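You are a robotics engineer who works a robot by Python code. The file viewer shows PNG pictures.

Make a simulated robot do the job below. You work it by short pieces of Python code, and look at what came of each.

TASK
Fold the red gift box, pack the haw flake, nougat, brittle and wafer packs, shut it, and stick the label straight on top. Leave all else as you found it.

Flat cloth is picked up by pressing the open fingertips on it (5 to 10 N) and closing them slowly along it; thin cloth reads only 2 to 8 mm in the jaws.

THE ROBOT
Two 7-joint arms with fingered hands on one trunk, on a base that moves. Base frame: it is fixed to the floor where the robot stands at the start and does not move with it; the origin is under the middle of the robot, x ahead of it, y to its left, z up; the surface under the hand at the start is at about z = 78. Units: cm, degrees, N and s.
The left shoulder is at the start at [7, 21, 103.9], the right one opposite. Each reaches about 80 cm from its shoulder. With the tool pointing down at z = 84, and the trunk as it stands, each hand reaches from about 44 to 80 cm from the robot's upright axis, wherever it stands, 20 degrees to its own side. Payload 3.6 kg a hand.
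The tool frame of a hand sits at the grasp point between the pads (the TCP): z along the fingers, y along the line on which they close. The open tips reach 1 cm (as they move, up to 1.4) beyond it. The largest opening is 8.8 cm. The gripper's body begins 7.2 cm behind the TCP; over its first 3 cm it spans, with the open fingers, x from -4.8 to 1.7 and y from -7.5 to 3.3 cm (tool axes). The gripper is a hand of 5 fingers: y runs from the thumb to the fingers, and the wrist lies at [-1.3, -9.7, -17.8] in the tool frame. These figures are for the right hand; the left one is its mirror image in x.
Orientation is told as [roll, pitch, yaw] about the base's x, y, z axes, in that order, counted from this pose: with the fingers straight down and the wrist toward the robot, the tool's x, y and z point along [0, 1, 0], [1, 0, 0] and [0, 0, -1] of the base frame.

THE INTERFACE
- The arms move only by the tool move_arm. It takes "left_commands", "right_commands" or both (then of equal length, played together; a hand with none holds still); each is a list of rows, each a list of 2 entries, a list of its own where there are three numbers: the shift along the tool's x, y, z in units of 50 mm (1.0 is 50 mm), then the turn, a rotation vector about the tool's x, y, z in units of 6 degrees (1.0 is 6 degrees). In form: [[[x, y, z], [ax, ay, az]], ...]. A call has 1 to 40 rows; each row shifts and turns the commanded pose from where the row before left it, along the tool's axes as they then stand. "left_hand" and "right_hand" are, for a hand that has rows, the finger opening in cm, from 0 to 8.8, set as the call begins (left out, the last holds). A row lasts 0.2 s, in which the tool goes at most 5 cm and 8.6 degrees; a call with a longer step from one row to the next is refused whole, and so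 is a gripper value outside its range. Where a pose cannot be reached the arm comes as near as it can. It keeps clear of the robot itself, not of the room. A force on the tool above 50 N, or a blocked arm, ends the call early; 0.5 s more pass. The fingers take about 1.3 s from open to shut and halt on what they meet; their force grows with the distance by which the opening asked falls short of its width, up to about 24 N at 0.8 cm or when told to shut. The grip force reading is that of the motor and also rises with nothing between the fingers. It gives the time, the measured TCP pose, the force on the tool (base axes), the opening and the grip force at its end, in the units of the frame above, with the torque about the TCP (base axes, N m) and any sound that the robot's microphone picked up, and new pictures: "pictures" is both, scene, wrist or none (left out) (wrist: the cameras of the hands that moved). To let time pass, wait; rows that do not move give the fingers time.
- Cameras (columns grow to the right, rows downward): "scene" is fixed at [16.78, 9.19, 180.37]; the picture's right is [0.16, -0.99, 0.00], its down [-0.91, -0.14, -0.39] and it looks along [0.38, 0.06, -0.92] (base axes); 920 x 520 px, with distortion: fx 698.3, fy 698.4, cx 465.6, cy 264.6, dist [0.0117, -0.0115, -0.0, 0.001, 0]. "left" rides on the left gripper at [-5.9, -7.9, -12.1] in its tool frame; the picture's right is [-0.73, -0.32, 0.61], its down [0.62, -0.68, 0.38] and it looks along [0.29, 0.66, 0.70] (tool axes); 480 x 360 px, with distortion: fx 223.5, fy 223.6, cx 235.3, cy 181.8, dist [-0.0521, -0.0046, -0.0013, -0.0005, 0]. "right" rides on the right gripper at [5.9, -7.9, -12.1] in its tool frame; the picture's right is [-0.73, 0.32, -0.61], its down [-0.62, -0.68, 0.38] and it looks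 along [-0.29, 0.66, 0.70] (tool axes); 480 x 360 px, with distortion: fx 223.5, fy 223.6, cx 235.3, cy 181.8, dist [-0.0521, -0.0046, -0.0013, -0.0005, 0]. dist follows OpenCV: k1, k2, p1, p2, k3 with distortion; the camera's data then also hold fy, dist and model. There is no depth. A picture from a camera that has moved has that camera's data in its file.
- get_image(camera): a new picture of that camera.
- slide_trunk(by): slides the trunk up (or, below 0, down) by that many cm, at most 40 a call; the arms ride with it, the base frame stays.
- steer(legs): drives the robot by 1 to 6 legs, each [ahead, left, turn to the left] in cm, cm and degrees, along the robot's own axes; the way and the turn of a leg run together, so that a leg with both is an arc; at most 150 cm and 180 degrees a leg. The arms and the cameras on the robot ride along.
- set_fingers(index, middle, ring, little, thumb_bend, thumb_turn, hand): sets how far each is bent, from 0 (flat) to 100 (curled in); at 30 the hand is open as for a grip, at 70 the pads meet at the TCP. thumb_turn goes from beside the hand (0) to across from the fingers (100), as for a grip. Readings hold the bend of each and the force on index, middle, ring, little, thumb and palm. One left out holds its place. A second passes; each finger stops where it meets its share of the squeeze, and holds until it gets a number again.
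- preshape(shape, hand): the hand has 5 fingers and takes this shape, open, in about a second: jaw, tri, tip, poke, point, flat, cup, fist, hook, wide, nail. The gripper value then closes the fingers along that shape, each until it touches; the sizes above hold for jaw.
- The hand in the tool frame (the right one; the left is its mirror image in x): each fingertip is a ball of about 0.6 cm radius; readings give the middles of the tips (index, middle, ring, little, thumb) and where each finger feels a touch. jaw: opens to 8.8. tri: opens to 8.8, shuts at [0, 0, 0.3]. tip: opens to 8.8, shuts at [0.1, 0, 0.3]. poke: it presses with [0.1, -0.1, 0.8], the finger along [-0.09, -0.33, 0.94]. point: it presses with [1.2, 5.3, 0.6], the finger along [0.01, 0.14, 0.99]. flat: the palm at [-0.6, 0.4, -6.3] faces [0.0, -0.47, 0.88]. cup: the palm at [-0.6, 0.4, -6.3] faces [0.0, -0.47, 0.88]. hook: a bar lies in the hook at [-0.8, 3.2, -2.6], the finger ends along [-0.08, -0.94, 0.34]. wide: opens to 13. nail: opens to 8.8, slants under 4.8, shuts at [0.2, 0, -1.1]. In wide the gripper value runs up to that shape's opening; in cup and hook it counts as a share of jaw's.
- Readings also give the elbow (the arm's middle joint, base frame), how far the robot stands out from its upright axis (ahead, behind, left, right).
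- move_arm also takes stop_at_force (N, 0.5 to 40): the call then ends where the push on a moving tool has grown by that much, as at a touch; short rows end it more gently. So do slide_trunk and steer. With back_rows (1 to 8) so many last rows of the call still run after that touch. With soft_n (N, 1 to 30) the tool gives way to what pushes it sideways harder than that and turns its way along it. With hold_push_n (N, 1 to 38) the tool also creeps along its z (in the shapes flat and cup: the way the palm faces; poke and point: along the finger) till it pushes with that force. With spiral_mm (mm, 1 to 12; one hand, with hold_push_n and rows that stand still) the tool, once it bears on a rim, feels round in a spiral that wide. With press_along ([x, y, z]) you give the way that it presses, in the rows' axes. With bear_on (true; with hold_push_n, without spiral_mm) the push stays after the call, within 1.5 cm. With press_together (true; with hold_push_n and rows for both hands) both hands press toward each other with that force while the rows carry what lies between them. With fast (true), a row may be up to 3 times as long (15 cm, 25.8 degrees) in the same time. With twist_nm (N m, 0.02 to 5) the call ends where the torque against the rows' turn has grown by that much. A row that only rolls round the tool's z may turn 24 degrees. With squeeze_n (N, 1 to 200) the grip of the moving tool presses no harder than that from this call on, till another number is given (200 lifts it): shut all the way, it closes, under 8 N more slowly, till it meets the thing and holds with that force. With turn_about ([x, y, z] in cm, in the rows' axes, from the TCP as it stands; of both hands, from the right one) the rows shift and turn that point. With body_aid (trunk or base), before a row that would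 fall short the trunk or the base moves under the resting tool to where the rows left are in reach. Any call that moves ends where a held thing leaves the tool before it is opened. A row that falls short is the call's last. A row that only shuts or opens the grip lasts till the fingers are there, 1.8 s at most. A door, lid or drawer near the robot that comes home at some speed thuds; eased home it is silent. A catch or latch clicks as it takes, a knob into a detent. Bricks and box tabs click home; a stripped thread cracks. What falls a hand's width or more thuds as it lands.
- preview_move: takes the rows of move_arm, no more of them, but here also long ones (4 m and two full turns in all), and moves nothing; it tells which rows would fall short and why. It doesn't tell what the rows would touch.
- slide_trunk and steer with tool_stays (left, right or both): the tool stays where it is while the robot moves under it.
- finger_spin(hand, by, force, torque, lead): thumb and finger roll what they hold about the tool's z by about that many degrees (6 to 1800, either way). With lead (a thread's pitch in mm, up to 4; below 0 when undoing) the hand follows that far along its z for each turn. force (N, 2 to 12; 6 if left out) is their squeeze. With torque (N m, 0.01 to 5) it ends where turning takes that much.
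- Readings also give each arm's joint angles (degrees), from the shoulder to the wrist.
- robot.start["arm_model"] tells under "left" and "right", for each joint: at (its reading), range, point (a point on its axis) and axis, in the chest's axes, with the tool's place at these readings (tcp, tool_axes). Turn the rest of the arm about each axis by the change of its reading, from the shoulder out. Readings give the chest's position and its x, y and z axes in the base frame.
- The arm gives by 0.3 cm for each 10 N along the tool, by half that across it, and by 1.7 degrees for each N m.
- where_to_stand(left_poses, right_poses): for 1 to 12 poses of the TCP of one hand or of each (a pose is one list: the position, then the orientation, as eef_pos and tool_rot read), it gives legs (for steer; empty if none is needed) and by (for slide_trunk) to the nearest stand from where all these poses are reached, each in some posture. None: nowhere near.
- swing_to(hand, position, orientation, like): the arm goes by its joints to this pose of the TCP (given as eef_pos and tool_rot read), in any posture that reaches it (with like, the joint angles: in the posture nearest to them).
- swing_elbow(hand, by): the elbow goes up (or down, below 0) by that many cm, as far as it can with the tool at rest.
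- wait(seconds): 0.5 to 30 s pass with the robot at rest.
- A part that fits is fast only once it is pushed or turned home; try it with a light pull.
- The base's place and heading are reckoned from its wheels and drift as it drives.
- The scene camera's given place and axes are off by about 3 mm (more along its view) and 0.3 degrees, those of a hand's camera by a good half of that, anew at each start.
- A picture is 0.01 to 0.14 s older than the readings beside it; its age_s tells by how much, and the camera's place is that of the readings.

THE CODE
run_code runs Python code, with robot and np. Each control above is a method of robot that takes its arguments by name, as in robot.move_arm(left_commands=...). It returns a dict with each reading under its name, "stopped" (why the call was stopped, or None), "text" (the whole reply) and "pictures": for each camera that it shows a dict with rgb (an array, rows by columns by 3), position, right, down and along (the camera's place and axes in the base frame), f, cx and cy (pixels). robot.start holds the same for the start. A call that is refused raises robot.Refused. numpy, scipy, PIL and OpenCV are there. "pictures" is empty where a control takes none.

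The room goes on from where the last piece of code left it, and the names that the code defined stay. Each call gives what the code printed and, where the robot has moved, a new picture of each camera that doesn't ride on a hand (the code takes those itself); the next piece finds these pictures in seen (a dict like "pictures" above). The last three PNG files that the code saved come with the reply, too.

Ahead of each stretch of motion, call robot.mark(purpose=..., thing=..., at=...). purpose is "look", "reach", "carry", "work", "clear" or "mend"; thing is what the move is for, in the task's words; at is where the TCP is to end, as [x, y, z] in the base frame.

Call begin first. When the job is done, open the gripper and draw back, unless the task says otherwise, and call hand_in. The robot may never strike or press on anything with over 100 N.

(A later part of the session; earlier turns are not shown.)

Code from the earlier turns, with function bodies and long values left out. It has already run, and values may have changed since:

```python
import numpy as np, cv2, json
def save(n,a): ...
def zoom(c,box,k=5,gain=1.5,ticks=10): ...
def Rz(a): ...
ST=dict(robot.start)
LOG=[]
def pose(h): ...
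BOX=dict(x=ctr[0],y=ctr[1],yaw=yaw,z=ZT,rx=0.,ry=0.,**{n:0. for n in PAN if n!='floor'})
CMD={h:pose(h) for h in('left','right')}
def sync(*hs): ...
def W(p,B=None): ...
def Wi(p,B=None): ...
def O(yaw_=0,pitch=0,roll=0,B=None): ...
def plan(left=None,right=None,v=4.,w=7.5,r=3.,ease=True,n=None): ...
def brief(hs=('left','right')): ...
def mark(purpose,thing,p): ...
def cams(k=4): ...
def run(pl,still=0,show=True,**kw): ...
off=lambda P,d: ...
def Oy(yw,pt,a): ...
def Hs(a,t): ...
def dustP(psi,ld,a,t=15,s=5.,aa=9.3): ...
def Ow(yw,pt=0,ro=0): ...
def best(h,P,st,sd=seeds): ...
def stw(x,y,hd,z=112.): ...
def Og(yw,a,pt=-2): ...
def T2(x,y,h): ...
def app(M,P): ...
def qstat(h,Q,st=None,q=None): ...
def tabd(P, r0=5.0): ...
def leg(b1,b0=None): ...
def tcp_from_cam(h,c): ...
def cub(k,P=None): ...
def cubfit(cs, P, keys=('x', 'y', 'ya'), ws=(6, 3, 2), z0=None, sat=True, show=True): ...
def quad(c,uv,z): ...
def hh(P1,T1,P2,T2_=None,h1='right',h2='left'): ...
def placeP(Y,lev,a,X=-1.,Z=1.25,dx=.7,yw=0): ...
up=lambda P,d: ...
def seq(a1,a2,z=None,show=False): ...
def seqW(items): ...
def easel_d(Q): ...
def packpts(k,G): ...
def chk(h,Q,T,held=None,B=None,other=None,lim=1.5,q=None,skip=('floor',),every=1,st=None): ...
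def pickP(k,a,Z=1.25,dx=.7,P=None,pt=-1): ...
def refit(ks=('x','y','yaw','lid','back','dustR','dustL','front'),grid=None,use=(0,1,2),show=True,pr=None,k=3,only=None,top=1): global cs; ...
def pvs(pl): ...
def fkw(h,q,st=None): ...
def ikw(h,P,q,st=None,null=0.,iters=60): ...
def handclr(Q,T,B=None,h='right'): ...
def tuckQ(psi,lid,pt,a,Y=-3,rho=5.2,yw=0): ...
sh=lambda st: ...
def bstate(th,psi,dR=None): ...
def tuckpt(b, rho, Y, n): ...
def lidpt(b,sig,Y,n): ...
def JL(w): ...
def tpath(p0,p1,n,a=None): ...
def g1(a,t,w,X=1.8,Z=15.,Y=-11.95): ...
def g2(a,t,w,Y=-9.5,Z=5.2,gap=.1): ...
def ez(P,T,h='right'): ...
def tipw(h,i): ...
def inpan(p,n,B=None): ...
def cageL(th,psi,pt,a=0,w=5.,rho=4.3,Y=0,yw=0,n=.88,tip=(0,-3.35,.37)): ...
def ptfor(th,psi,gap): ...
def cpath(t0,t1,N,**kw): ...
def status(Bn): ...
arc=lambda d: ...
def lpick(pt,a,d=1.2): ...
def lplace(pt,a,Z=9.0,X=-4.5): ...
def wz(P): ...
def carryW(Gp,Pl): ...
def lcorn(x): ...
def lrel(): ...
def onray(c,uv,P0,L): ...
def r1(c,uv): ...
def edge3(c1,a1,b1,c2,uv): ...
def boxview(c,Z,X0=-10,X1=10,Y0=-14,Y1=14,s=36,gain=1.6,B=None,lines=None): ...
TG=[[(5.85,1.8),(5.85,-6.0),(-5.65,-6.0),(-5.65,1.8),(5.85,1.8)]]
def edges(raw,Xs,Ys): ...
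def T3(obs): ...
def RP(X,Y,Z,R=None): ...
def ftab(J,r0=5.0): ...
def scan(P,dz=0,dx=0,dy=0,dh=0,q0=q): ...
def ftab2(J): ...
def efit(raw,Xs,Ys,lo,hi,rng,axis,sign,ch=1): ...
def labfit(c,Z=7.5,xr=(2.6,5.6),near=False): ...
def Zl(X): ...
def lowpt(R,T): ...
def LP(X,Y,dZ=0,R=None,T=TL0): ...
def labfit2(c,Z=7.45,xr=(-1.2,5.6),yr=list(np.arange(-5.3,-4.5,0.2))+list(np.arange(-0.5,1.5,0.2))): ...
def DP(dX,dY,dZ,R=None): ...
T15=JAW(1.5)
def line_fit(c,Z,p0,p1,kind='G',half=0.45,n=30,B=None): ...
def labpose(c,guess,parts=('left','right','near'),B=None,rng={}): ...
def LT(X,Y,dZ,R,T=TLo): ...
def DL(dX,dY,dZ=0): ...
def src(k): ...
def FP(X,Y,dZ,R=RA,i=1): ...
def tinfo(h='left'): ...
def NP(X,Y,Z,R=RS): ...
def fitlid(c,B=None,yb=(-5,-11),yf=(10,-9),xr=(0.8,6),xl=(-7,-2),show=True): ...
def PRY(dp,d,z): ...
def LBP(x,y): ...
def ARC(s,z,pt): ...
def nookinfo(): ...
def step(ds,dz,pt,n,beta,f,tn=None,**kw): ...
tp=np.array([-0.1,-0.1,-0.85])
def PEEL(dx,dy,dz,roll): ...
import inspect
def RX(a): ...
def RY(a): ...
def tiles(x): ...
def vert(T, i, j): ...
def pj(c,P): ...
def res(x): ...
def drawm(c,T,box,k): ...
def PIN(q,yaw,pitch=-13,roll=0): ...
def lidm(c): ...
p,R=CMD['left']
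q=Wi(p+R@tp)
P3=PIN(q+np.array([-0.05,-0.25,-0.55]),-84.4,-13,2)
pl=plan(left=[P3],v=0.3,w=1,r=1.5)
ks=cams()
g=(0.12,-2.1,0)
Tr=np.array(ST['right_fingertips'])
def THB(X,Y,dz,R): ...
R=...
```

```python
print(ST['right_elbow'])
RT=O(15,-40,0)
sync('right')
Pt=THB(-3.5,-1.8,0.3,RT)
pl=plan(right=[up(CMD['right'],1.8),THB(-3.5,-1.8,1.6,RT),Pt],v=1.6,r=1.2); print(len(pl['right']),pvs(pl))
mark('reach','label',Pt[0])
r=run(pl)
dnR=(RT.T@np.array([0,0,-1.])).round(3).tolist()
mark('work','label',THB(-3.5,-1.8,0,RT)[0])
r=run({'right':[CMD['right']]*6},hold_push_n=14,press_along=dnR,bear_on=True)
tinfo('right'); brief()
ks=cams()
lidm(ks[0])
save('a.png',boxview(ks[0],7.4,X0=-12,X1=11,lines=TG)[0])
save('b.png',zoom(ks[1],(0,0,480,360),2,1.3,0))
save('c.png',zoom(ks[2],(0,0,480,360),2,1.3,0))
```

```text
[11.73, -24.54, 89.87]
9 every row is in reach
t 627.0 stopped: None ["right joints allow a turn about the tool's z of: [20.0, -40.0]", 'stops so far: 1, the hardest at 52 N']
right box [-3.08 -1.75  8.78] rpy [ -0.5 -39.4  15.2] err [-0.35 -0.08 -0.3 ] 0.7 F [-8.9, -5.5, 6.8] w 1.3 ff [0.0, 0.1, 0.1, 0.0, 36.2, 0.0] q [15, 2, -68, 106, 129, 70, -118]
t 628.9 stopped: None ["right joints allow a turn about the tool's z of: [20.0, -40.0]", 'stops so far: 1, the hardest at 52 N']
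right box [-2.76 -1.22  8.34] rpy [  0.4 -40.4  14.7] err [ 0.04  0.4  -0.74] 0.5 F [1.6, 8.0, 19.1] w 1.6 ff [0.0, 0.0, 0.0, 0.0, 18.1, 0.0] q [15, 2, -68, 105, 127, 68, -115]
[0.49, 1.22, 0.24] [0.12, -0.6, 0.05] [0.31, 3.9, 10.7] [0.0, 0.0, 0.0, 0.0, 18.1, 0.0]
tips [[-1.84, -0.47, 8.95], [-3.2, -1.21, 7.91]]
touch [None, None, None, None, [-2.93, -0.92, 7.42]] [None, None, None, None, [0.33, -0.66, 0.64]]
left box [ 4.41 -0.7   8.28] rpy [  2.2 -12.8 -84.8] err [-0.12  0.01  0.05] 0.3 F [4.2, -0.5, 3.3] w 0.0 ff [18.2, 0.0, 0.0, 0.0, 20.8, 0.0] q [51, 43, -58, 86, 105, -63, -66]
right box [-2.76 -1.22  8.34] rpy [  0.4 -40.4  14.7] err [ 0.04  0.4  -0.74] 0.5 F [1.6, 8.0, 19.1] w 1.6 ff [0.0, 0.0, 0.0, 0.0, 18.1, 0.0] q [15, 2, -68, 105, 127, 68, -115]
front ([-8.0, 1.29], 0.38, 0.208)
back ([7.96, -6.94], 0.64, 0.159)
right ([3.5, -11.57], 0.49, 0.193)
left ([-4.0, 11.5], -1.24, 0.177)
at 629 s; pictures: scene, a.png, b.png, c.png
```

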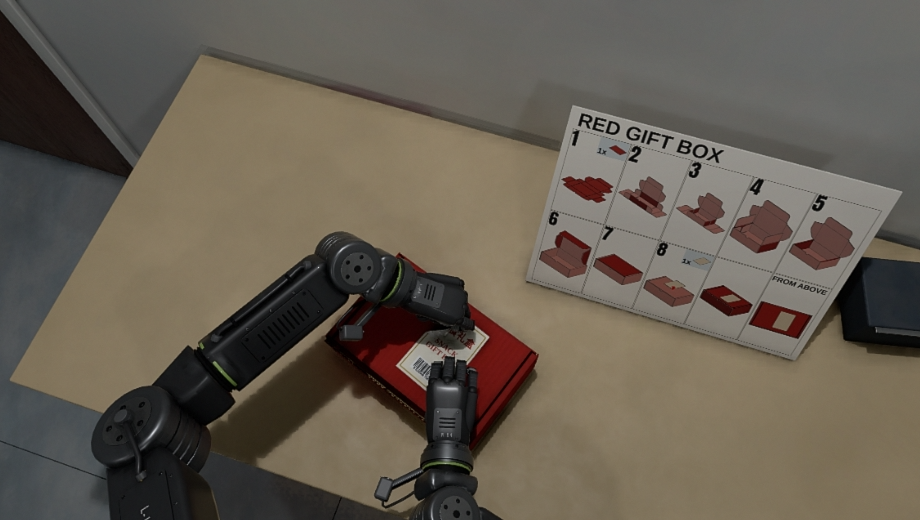

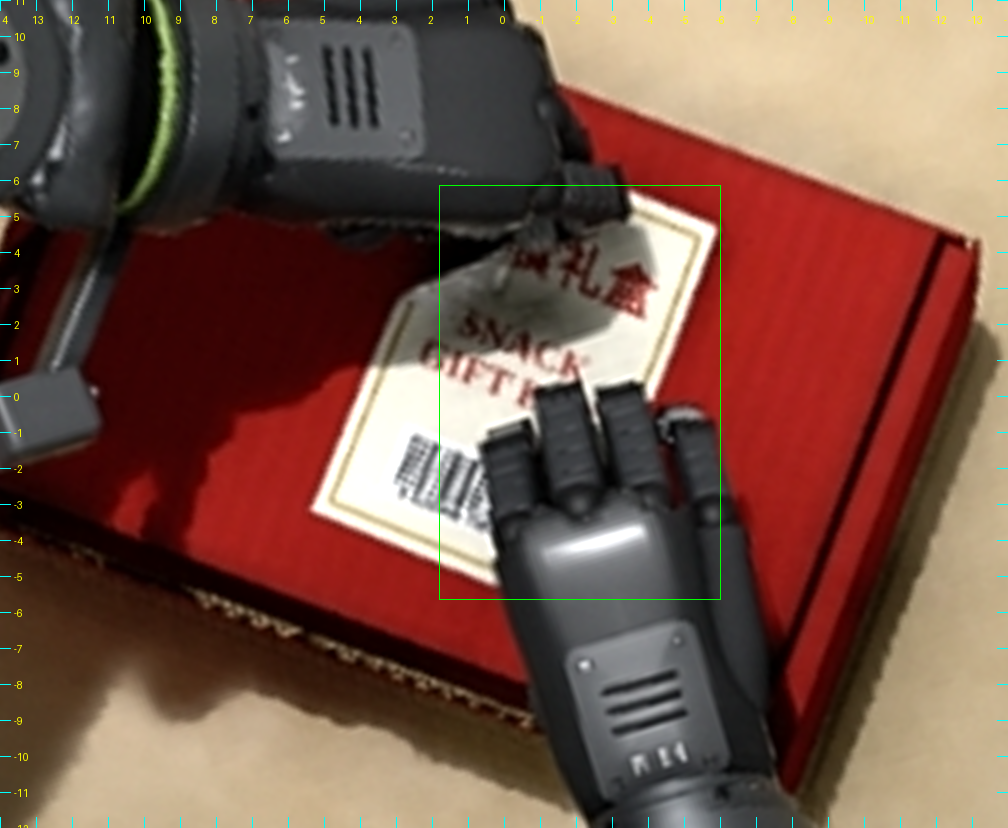

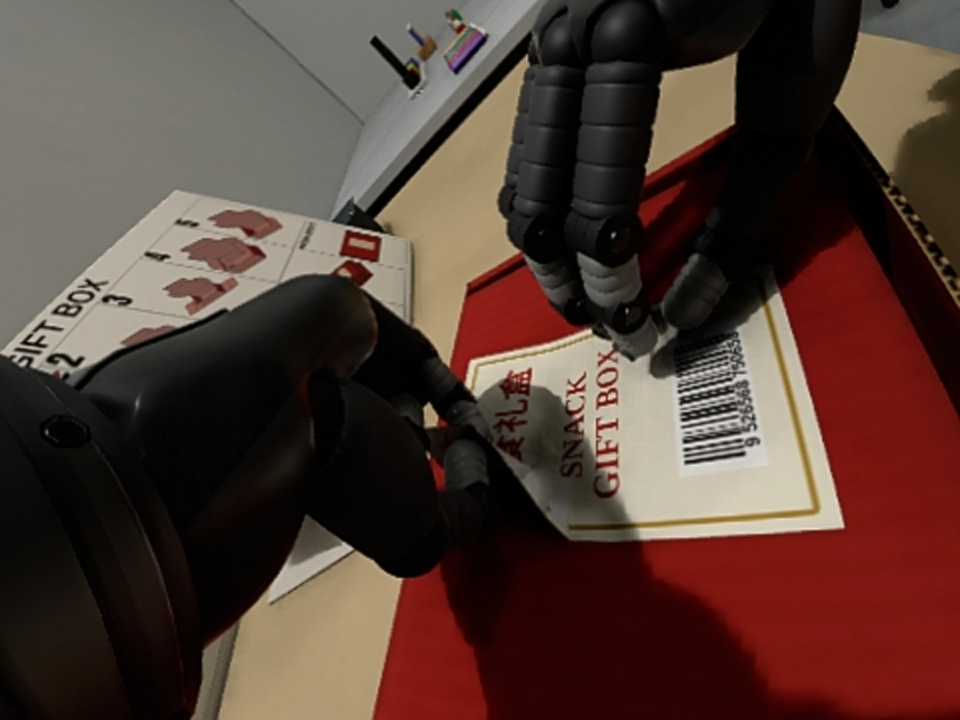

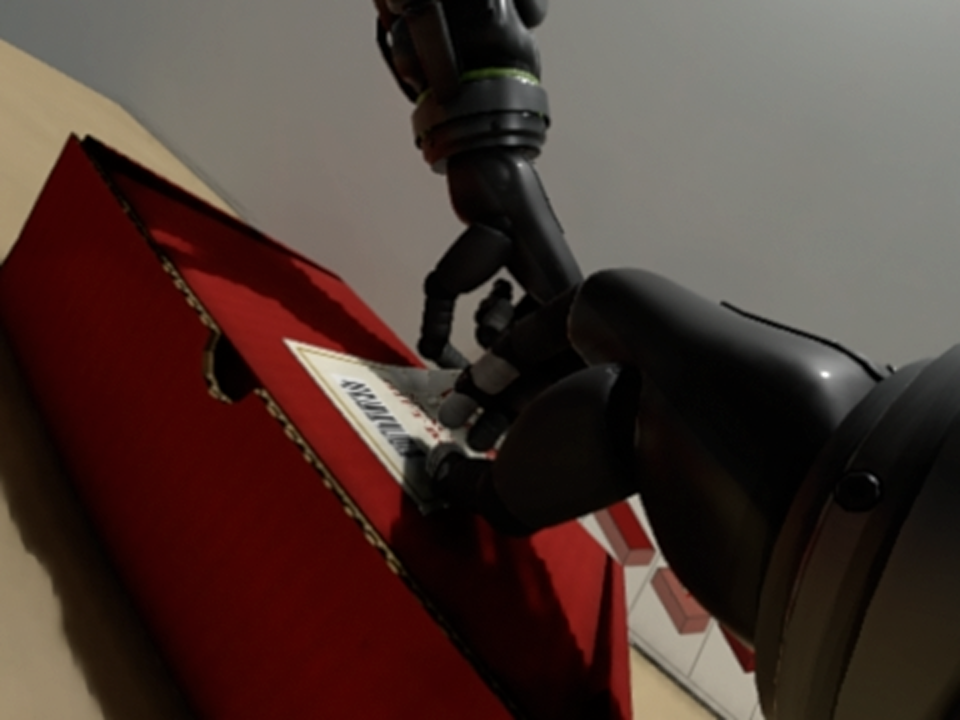

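```python
save('a.png',zoom(ks[0],(380,300,520,430),7,1.3,10))
save('b.png',zoom(ks[1],(220,90,430,290),5,1.6,10))
save('c.png',zoom(ks[2],(130,150,290,290),6,2.5,10))
print([np.round(Wi(P[0]),2).tolist() for P in pl['right']])
print(LOG[-2]['text'][:2500])
```

```text
[[-4.32, -9.55, 9.31], [-4.19, -8.9, 10.35], [-3.92, -7.54, 10.41], [-3.65, -6.18, 10.4], [-3.37, -4.81, 10.39], [-3.1, -3.45, 10.39], [-2.83, -2.09, 10.3], [-2.74, -1.63, 9.57], [-2.74, -1.63, 9.08]]
time: 627.0
left_eef_pos: [46.42, 14.9, 86.62]
left_tool_rot: [2.2, -12.7, -93.2]
left_contact_force: [9.3, 3.0, 4.2]
left_torque: [0.07, -0.05, -0.07]
left_grip_width: 0.0
left_gripper_force: 14.9
left_shape: nail
left_bend: [76.0, 100.0, 100.0, 100.0, 51.0, 100.0]
left_finger forces: [13.3, 2.6, 0.1, 0.0, 20.8, 0.1]
left_fingertips: [[-0.34, 0.31, -0.88], [0.7, -0.28, -4.9], [2.22, -0.38, -5.47], [3.03, -0.48, -5.93], [0.43, -0.75, -1.33]]
left_touch: [[-0.21, 0.1, -1.15], [1.17, 1.37, -2.22], -, -, [-0.1, -0.29, -0.76]]
left_joint angles: [51.1, 42.8, -58.2, 85.7, 105.4, -63.1, -66.1]
left_elbow: [23.44, 43.86, 103.1]
right_eef_pos: [38.45, 14.9, 86.98]
right_tool_rot: [-0.5, -39.4, 6.7]
right_contact_force: [-8.9, -5.5, 6.8]
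right_torque: [-0.09, 0.1, 0.07]
right_grip_width: 1.3
right_gripper_force: 0.1
right_shape: jaw
right_bend: [63.0, 63.0, 63.0, 63.0, 65.0, 100.0]
right_finger forces: [0.0, 0.1, 0.1, 0.0, 36.2, 0.0]
right_fingertips: [[0.49, 1.22, 0.24], [-0.87, 1.28, 0.41], [-2.34, 1.34, 0.0], [-3.44, 1.46, -0.99], [0.23, -0.96, 0.18]]
right_touch: [-, -, -, -, [0.38, -1.34, 0.69]]
right_joint angles: [15.0, 1.9, -67.6, 106.2, 128.7, 69.8, -117.5]
right_elbow: [8.98, -14.67, 87.68]
right joints allow a turn about the tool's z of: [20.0, -40.0]
trunk travel left (down, up): [-70.4, 23.6]
robot x, y, heading: [-5.82, 5.22, -3.0]
stands out: [57.2, 26.7, 47.8, 27.4]
chest position: [-5.89, 5.75, 116.84]
chest axes: [[0.9983, -0.058, -0.0006], [0.058, 0.9983, -0.0003], [0.0007, 0.0003, 1.0]]
stops so far: 1, the hardest at 52 N
at 629 s; pictures: a.png, b.png, c.png
```

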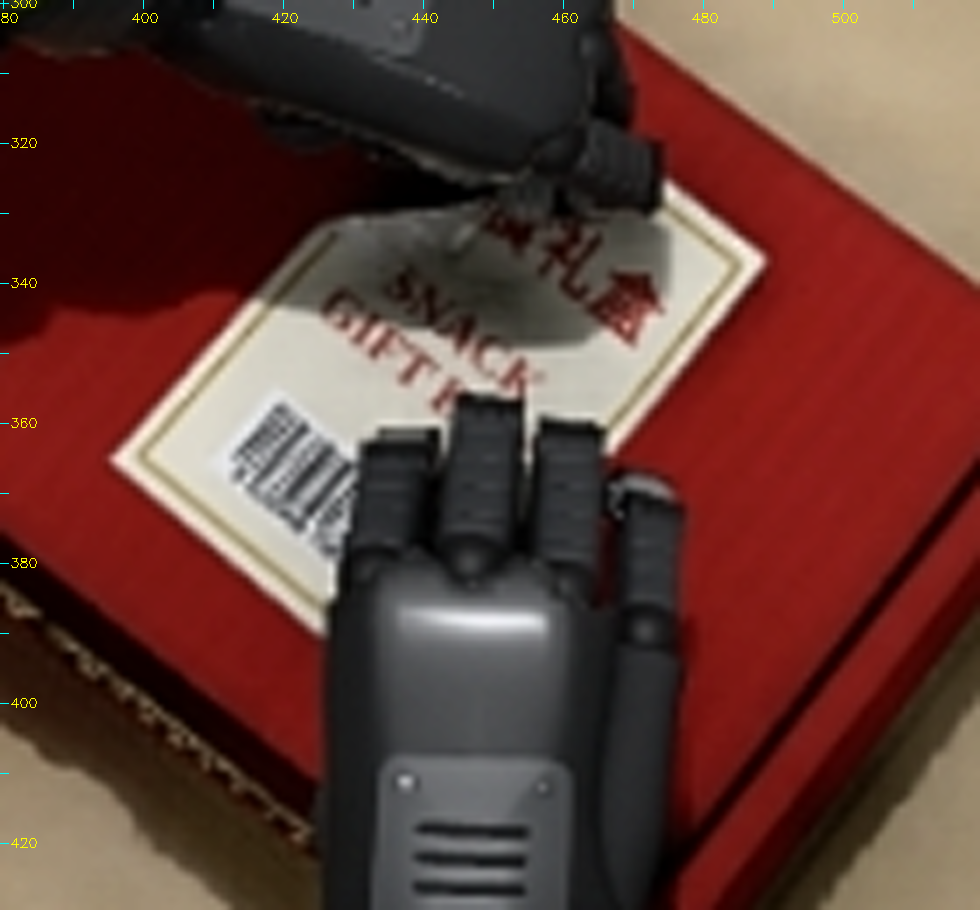

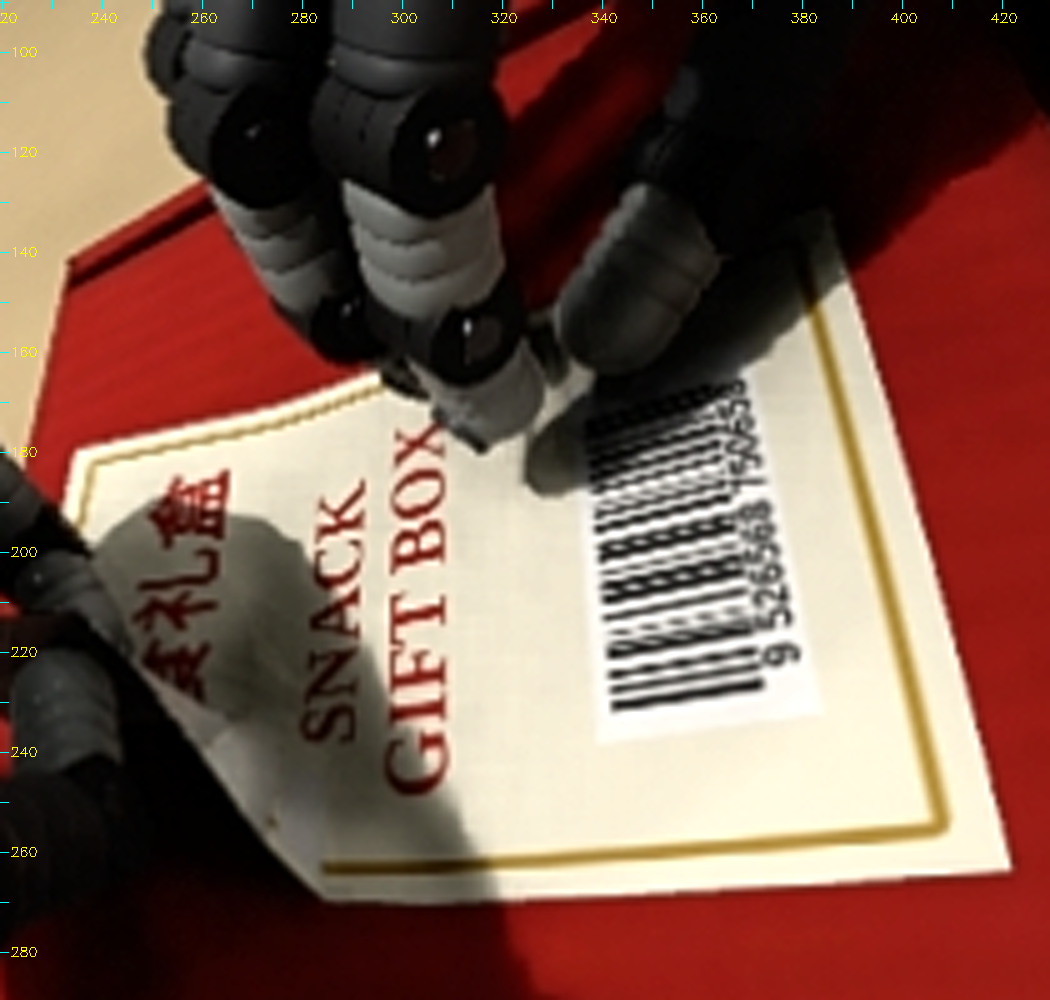

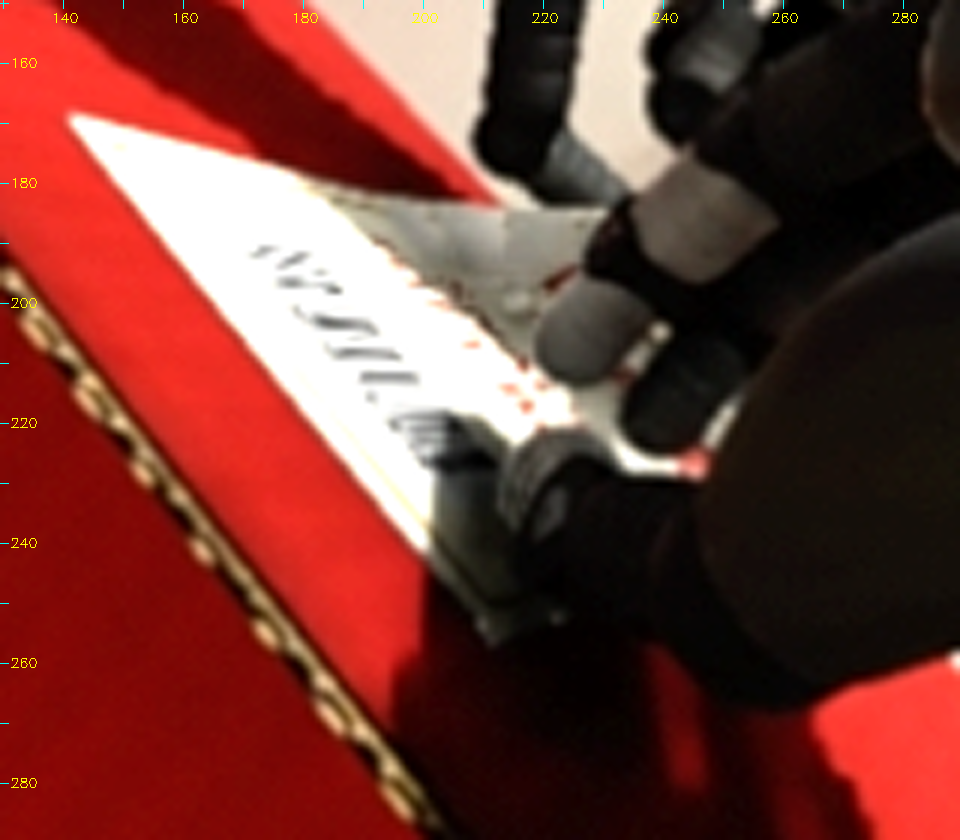

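```python
c=ks[0]
# rough corners from the top view: back-right outer corner and label corners
B2=dict(BOX); a=-19.5
piv=np.array([4.2,-0.6,0]); cen=piv+Rz(a)@(-piv); w_=W(cen); B2.update(x=w_[0],y=w_[1],yaw=BOX['yaw']+a)
save('a.png',boxview(c,7.35,X0=-12,X1=11,lines=TG+[[(-7.87,11.5),(8.05,11.5),(8.05,-11.5),(-7.87,-11.5),(-7.87,11.5)]],B=B2)[0])
```

```text
at 629 s; pictures: a.png
```

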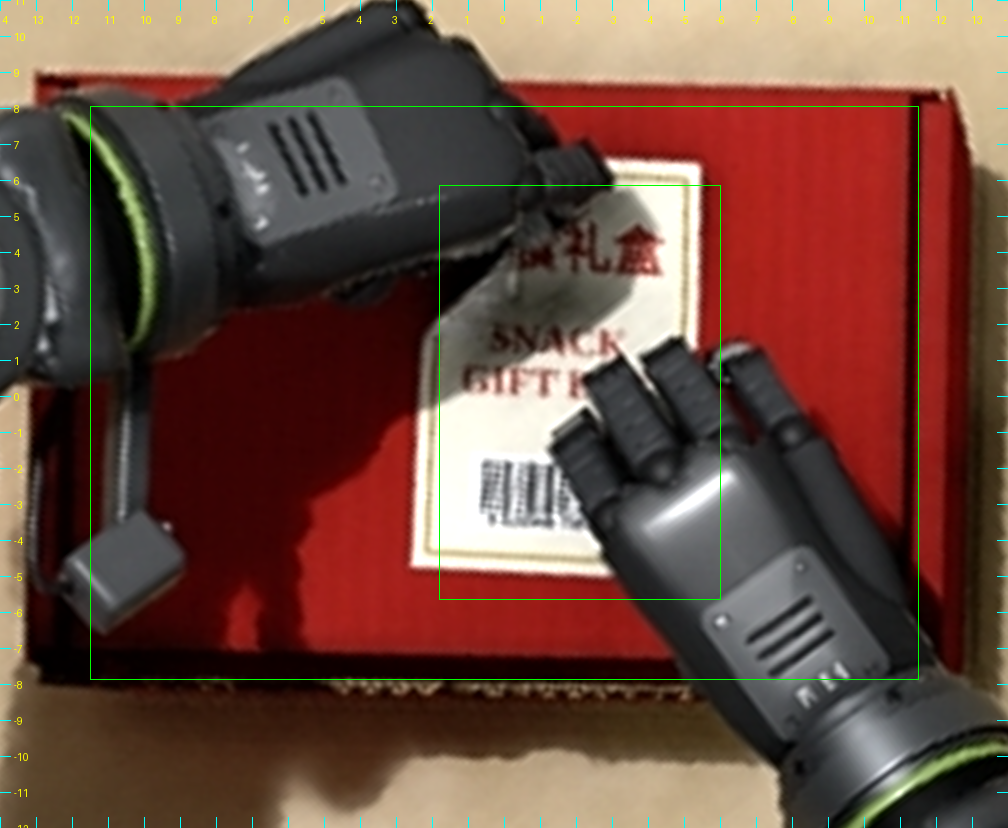

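```python
def shiftB(B,dX,dY,da):
    w_=W([dX,dY,0],B); o=dict(B); o.update(x=w_[0],y=w_[1],yaw=B['yaw']+da); return o
B2=shiftB(B2,0.7,0.4,-1.0)
def lid4(c,B,fr=(6,-4),bk=(-2.5,-11),rt=(7,-3),lf=None):
    f=line_fit(c,7.15,(-7.9,fr[0]),(-7.9,fr[1]),'R',0.4,B=B); b=line_fit(c,7.55,(8.02,bk[0]),(8.02,bk[1]),'G',0.4,B=B); r_=line_fit(c,Zl,(rt[0],-11.5),(rt[1],-11.5),'R',0.3,B=B)
    o=[f,b,r_]
    if lf: o.append(line_fit(c,Zl,(lf[0],11.5),(lf[1],11.5),'R',0.3,B=B))
    return o
for it in range(3):
    f,b,r_=lid4(c,B2); print(f,b,r_)
    da=(f[1]+b[1]+r_[1])/3-0.2
    B2=shiftB(B2,((f[0][0]+7.92+np.radians(da)*f[0][1])+(b[0][0]-8.01+np.radians(da)*b[0][1]))/2,r_[0][1]+11.5-np.radians(da)*r_[0][0],da)
print(B2['x'],B2['y'],B2['yaw'])
print(labpose(c,(0.11,-1.88,-1.3),('left','right','near','far'),B=B2,rng={'left':(0,0.5),'far':(0.72,1),'right':(0.62,1),'near':(0,.65)}))
BOX_prev=dict(BOX); BOX.update(B2)
save('a.png',boxview(c,7.35,X0=-12,X1=11,lines=TG+[[(-7.87,11.5),(8.05,11.5),(8.05,-11.5),(-7.87,-11.5),(-7.87,11.5)]])[0])
tinfo('right'); tinfo('left'); brief()
```

```text
([-7.87, 0.58], -0.1, 0.009) ([7.99, -6.75], -0.02, 0.011) ([2.04, -11.52], -0.15, 0.008)
([-7.9, 0.74], 0.16, 0.011) ([7.99, -6.67], 0.29, 0.01) ([1.96, -11.5], 0.13, 0.009)
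([-7.9, 0.74], 0.16, 0.011) ([8.0, -6.67], 0.29, 0.01) ([1.96, -11.5], 0.13, 0.009)
43.22186630760849 17.46803234032324 -29.283333333333335
{'left': ([-2.6, 3.82], -1.67, 0.014), 'right': ([3.21, -3.79], 0.13, 0.011), 'near': ([-5.7, 1.19], -1.45, 0.01), 'far': ([5.8, -2.45], -1.36, 0.013)}
[0.49, 1.22, 0.24] [0.12, -0.6, 0.05] [0.31, 3.9, 10.7] [0.0, 0.0, 0.0, 0.0, 18.1, 0.0]
tips [[-2.2, -2.94, 8.95], [-3.22, -4.11, 7.91]]
touch [None, None, None, None, [-3.07, -3.74, 7.42]] [None, None, None, None, [0.33, -0.66, 0.64]]
[-0.34, 0.31, -0.88] [0.25, -0.62, -1.29] [3.84, 0.28, 3.64] [18.2, 0.0, 0.0, 0.0, 20.8, 0.0]
tips [[3.43, -1.19, 9.19], [3.51, -0.04, 9.41]]
touch [[3.5, -0.86, 9.01], None, None, None, [3.45, -0.7, 8.75]] [[-0.14, 0.01, -0.76], None, None, None, [-0.12, -0.21, -0.54]]
left box [ 3.72 -0.93  8.28] rpy [  2.2 -12.8 -64. ] err [-0.12  0.01  0.05] 0.3 F [4.2, -0.5, 3.3] w 0.0 ff [18.2, 0.0, 0.0, 0.0, 20.8, 0.0] q [51, 43, -58, 86, 105, -63, -66]
right box [-2.8  -3.96  8.34] rpy [  0.4 -40.4  35.5] err [ 0.04  0.4  -0.74] 0.5 F [1.6, 8.0, 19.1] w 1.6 ff [0.0, 0.0, 0.0, 0.0, 18.1, 0.0] q [15, 2, -68, 105, 127, 68, -115]
at 629 s; pictures: a.png
```

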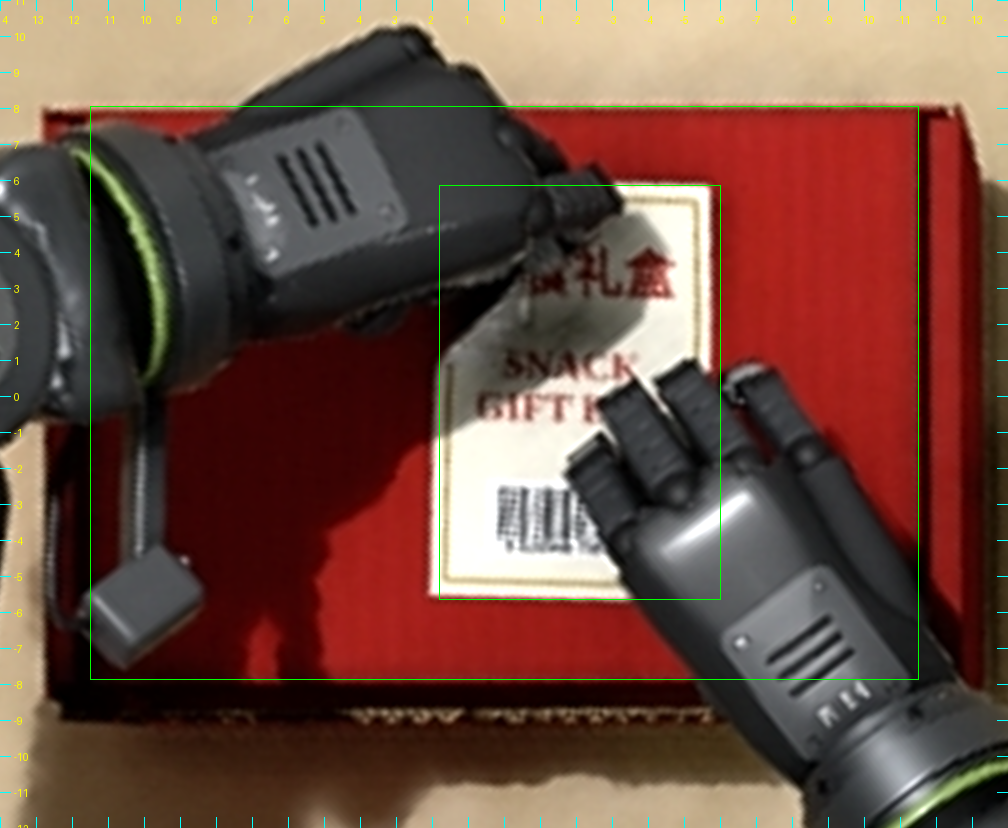

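```python
sync('left')
mark('clear','label',CMD['left'][0])
r=run({'left':[CMD['left']]*10},left_hand=2.0)
tinfo('left'); brief()
ks=cams()
print(lid4(ks[0],BOX))
save('a.png',boxview(ks[0],7.35,X0=-12,X1=11,lines=TG)[0])
save('b.png',zoom(ks[1],(160,90,430,310),4,1.8,10))
save('c.png',zoom(ks[2],(130,100,290,290),5,1.6,10))
```

```text
t 632.2 stopped: None ["left joints allow a turn about the tool's z of: [70.0, -230.0]", 'stops so far: 1, the hardest at 52 N']
left box [ 3.74 -0.96  8.28] rpy [  2.1 -12.9 -64. ] err [ 0.   -0.04  0.  ] 0.1 F [0.1, -0.8, 0.6] w 1.99 ff [0.0, 0.0, 0.1, 0.0, 0.0, 0.0] q [51, 43, -58, 86, 105, -63, -66]
[-0.19, 1.61, -1.04] [-0.18, -1.54, -1.11] [0.62, 0.17, 0.9] [0.0, 0.0, 0.1, 0.0, 0.0, 0.0]
tips [[4.12, -2.27, 9.64], [2.77, 0.51, 9.01]]
touch [[3.52, -0.89, 9.01], None, None, None, [3.47, -0.73, 8.75]] [[-0.14, 0.01, -0.76], None, None, None, [-0.12, -0.21, -0.54]]
left box [ 3.74 -0.96  8.28] rpy [  2.1 -12.9 -64. ] err [ 0.   -0.04  0.  ] 0.1 F [0.1, -0.8, 0.6] w 1.99 ff [0.0, 0.0, 0.1, 0.0, 0.0, 0.0] q [51, 43, -58, 86, 105, -63, -66]
right box [-2.48 -4.23  8.94] rpy [  0.1 -40.3  35.5] err [ 0.19  0.01 -0.14] 0.4 F [4.6, 2.9, 14.3] w 1.85 ff [0.0, 0.1, 0.0, 0.1, 14.4, 0.1] q [15, 2, -67, 106, 128, 69, -117]
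[([-7.92, 0.94], 0.22, 0.008), ([7.99, -6.67], 0.31, 0.01), ([2.0, -11.52], 0.16, 0.007)]
at 632 s; pictures: scene, a.png, b.png, c.png
```

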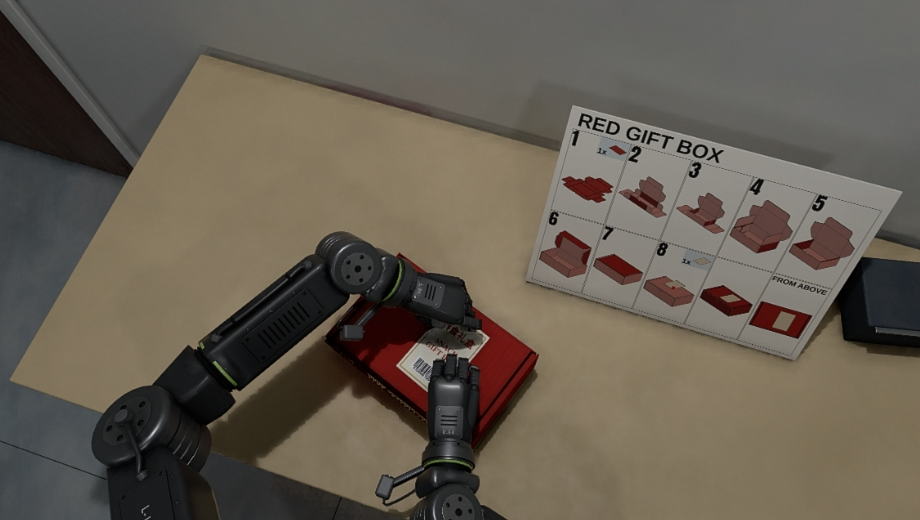

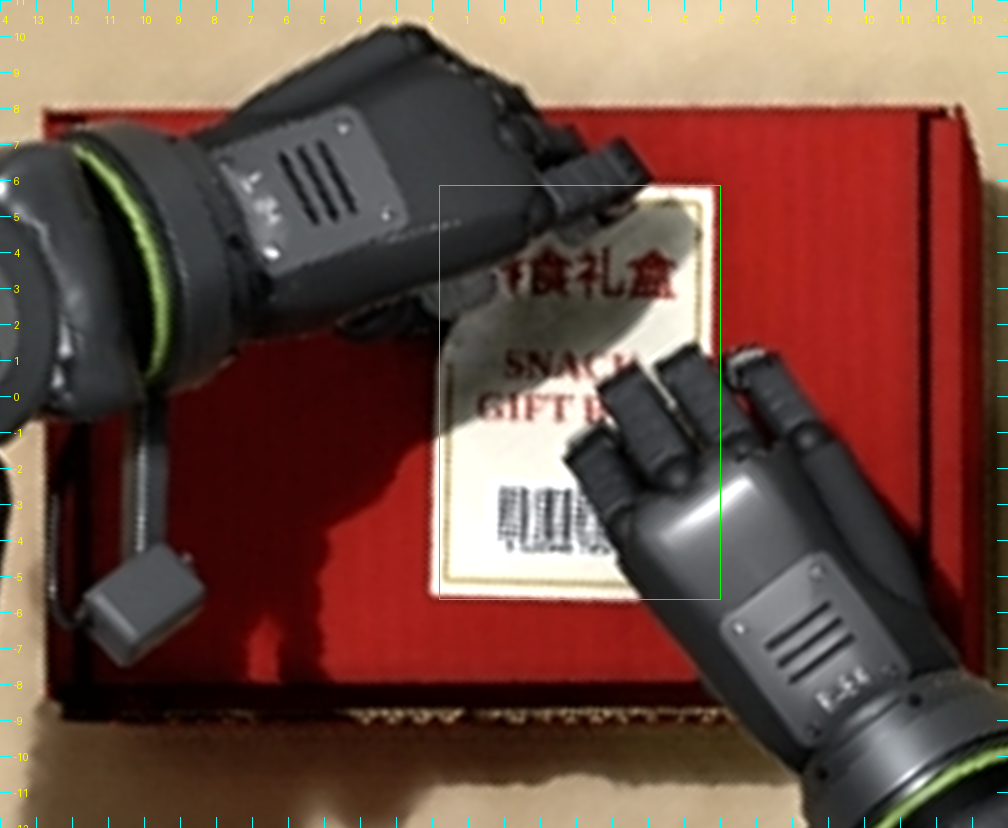

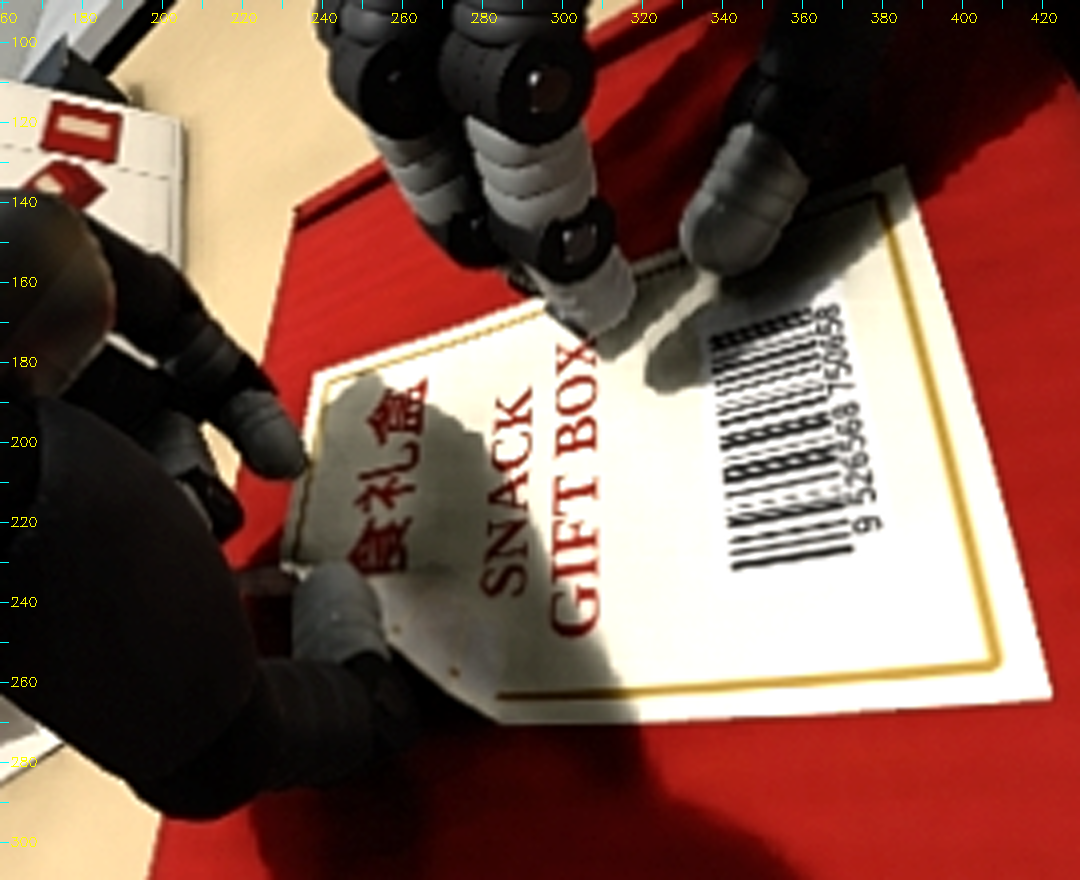

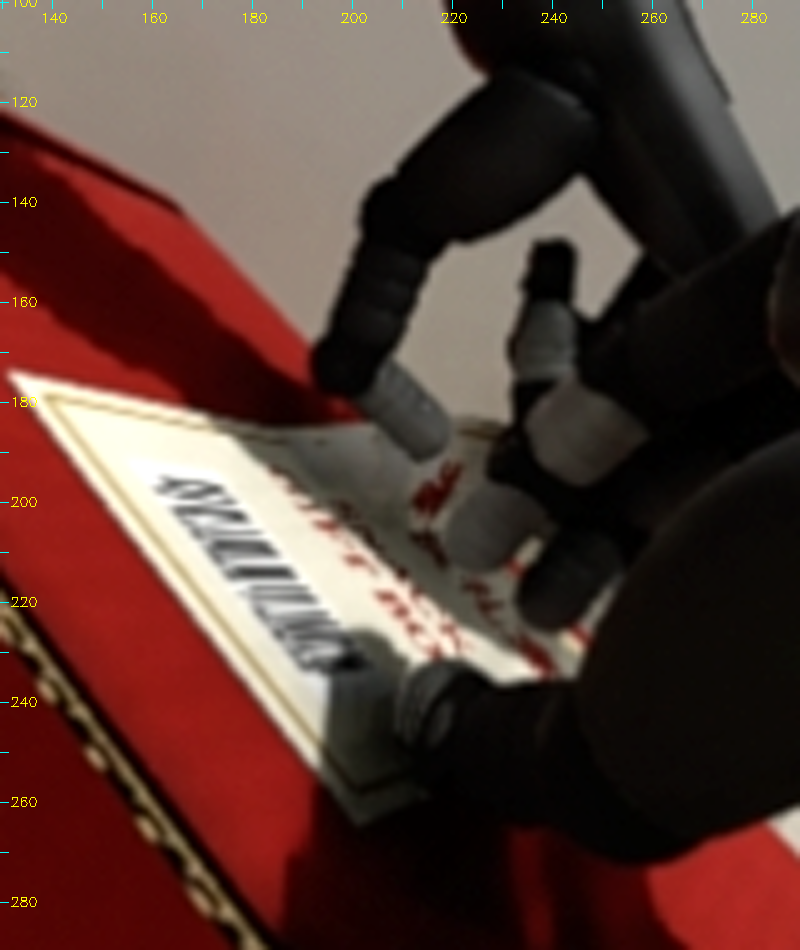

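```python
Tl=np.array(ST['left_fingertips']); print(Tl)
def IDX(X,Y,dz,R): return (W([X,Y,Zl(X)+0.62+dz])-R@Tl[0],R)
sync('left')
for pt in (4,8,12):
    Ra=O(-66,pt-8,1); Rb=O(-68,pt,0)
    wp=[IDX(4.1,-0.4,1.3,Ra),IDX(4.0,0.7,0.5,Rb)]
    pl=plan(left=wp,v=0.5,w=2.5,r=0.8)
    print(pt,len(pl['left']),pvs(pl),qstat('left',pl['left']),handclr(pl['left'],Tl,h='left'),min(hh(pose('right'),ST['right_fingertips'],P,Tl) for P in pl['left']))
    print([np.round(Wi(P[0]+P[1]@Tl[4]),1).tolist() for P in pl['left']])
    Ph=IDX(1.5,7.5,0,Rb); print('hold',qstat('left',plan(left=wp+[Ph],v=0.5,w=2.5,r=0.8)['left']),[hh(THB(X,Y,0,pose('right')[1]),Tr,Ph,Tl) for X,Y in [(-3.7,.7),(0.1,.7),(3.9,-1.9),(3.9,.7)]])
```

```text
[[-0.19  1.61 -1.04]
 [ 0.74 -0.28 -4.06]
 [ 2.06 -0.64 -4.58]
 [ 3.09 -0.69 -5.2 ]
 [-0.18 -1.54 -1.11]]
4 10 every row is in reach {'minm': 21, 'maxe': np.float64(0.0), 'maxdq': 10, 'end': [76, 43, -92, 82, 112, -60, -65], 'elbz': 105} (0.4, 9, 'index', 'lid') (2.5, 'index', 'little')
[[2.8, 0.7, 9.0], [2.8, 1.1, 9.1], [2.8, 1.5, 9.1], [2.8, 1.9, 9.2], [2.8, 2.3, 9.2], [2.8, 2.7, 9.1], [2.8, 3.0, 9.0], [2.8, 3.3, 9.0], [2.8, 3.5, 8.9], [2.8, 3.6, 8.9]]
hold {'minm': 18, 'maxe': np.float64(0.0), 'maxdq': 10, 'end': [78, 48, -95, 76, 119, -63, -77], 'elbz': 105} [(4.2, 'middle', 'index'), (1.7, 'index', 'index'), (4.8, 'index', 'index'), (2.7, 'index', 'index')]
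8 11 every row is in reach {'minm': 21, 'maxe': np.float64(0.0), 'maxdq': 10, 'end': [79, 41, -95, 83, 110, -60, -62], 'elbz': 105} (0.4, 10, 'index', 'lid') (2.5, 'index', 'little')
[[2.8, 0.7, 9.0], [2.8, 1.0, 9.1], [2.8, 1.4, 9.2], [2.8, 1.7, 9.3], [2.8, 2.0, 9.3], [2.8, 2.4, 9.4], [2.8, 2.7, 9.3], [2.8, 3.0, 9.3], [2.8, 3.3, 9.2], [2.8, 3.5, 9.1], [2.8, 3.6, 9.1]]
hold {'minm': 18, 'maxe': np.float64(0.0), 'maxdq': 10, 'end': [80, 47, -98, 77, 116, -63, -74], 'elbz': 105} [(4.1, 'middle', 'index'), (1.6, 'index', 'index'), (4.6, 'index', 'index'), (2.5, 'index', 'index')]
12 13 every row is in reach {'minm': 20, 'maxe': np.float64(0.0), 'maxdq': 10, 'end': [82, 40, -99, 83, 107, -61, -58], 'elbz': 105} (0.4, 12, 'index', 'lid') (2.4, 'index', 'little')
[[2.8, 0.6, 9.1], [2.8, 0.9, 9.1], [2.8, 1.2, 9.2], [2.8, 1.4, 9.3], [2.8, 1.7, 9.4], [2.8, 1.9, 9.5], [2.8, 2.2, 9.5], [2.8, 2.4, 9.6], [2.8, 2.7, 9.5], [2.8, 3.0, 9.5], [2.9, 3.3, 9.4], [2.9, 3.4, 9.3], [2.9, 3.5, 9.3]]
hold {'minm': 18, 'maxe': np.float64(0.0), 'maxdq': 10, 'end': [83, 46, -101, 79, 113, -63, -70], 'elbz': 105} [(4.1, 'middle', 'index'), (1.5, 'index', 'index'), (4.5, 'index', 'index'), (2.4, 'index', 'index')]
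at 632 s; pictures: scene
```

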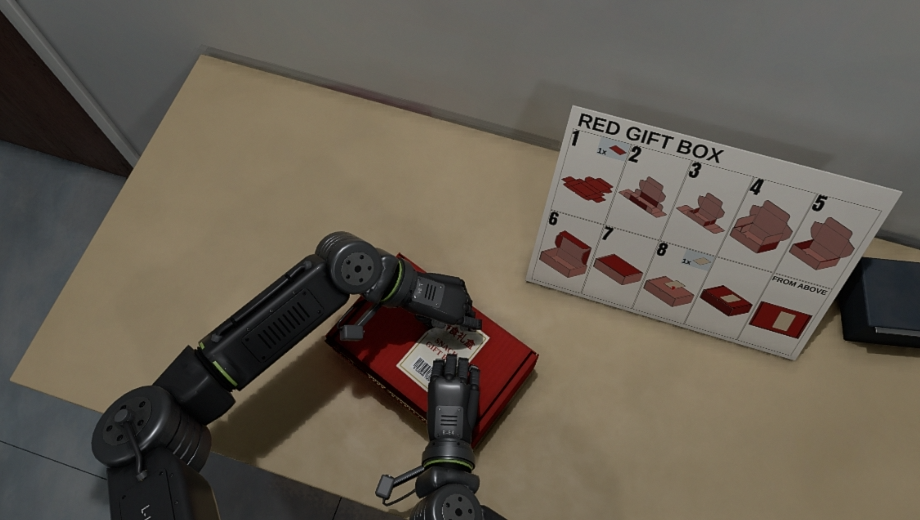

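```python
Ra=O(-66,-3,1); RLb=O(-70,5,0)
sync('left')
wp=[IDX(4.1,-0.4,1.3,Ra),IDX(4.0,0.7,0.5,RLb)]
pl=plan(left=wp,v=0.5,w=2.5,r=0.8)
mark('work','label',wp[-1][0])
r=run(pl,stop_at_force=4)
tinfo('left'); brief()
ks=cams()
print(lid4(ks[0],BOX))
save('b.png',zoom(ks[1],(160,90,430,310),4,1.8,10))
save('c.png',zoom(ks[2],(130,100,290,290),5,1.6,10))
```

```text
t 634.7 stopped: None ["left joints allow a turn about the tool's z of: [40.0, -190.0]", 'stops so far: 1, the hardest at 52 N']
left box [3.57 2.42 7.6 ] rpy [ -0.1   4.9 -70. ] err [ 0.01  0.07 -0.07] 0.1 F [0.0, 0.8, 0.0] w 1.99 ff [0.0, 0.0, 0.0, 0.1, 0.1, 0.0] q [65, 40, -73, 81, 100, -71, -64]
[-0.19, 1.61, -1.04] [-0.18, -1.54, -1.11] [0.62, 0.17, 0.9] [0.0, 0.0, 0.0, 0.1, 0.1, 0.0]
tips [[3.97, 0.76, 8.5], [2.91, 3.71, 8.83]]
touch [[3.47, 2.3, 8.35], None, None, None, [3.4, 2.53, 8.15]] [[-0.14, 0.01, -0.76], None, None, None, [-0.12, -0.21, -0.54]]
left box [3.57 2.42 7.6 ] rpy [ -0.1   4.9 -70. ] err [ 0.01  0.07 -0.07] 0.1 F [0.0, 0.8, 0.0] w 1.99 ff [0.0, 0.0, 0.0, 0.1, 0.1, 0.0] q [65, 40, -73, 81, 100, -71, -64]
right box [-2.59 -4.35  9.01] rpy [  0.  -40.3  35.6] err [ 0.04 -0.04 -0.07] 0.4 F [3.6, 1.2, 16.0] w 1.81 ff [0.1, 0.0, 0.0, 0.0, 14.6, 0.0] q [15, 2, -68, 106, 128, 69, -117]
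[([-7.93, 0.6], 0.23, 0.01), ([7.98, -6.75], 0.35, 0.011), ([2.0, -11.52], 0.16, 0.009)]
at 635 s; pictures: scene, b.png, c.png
```

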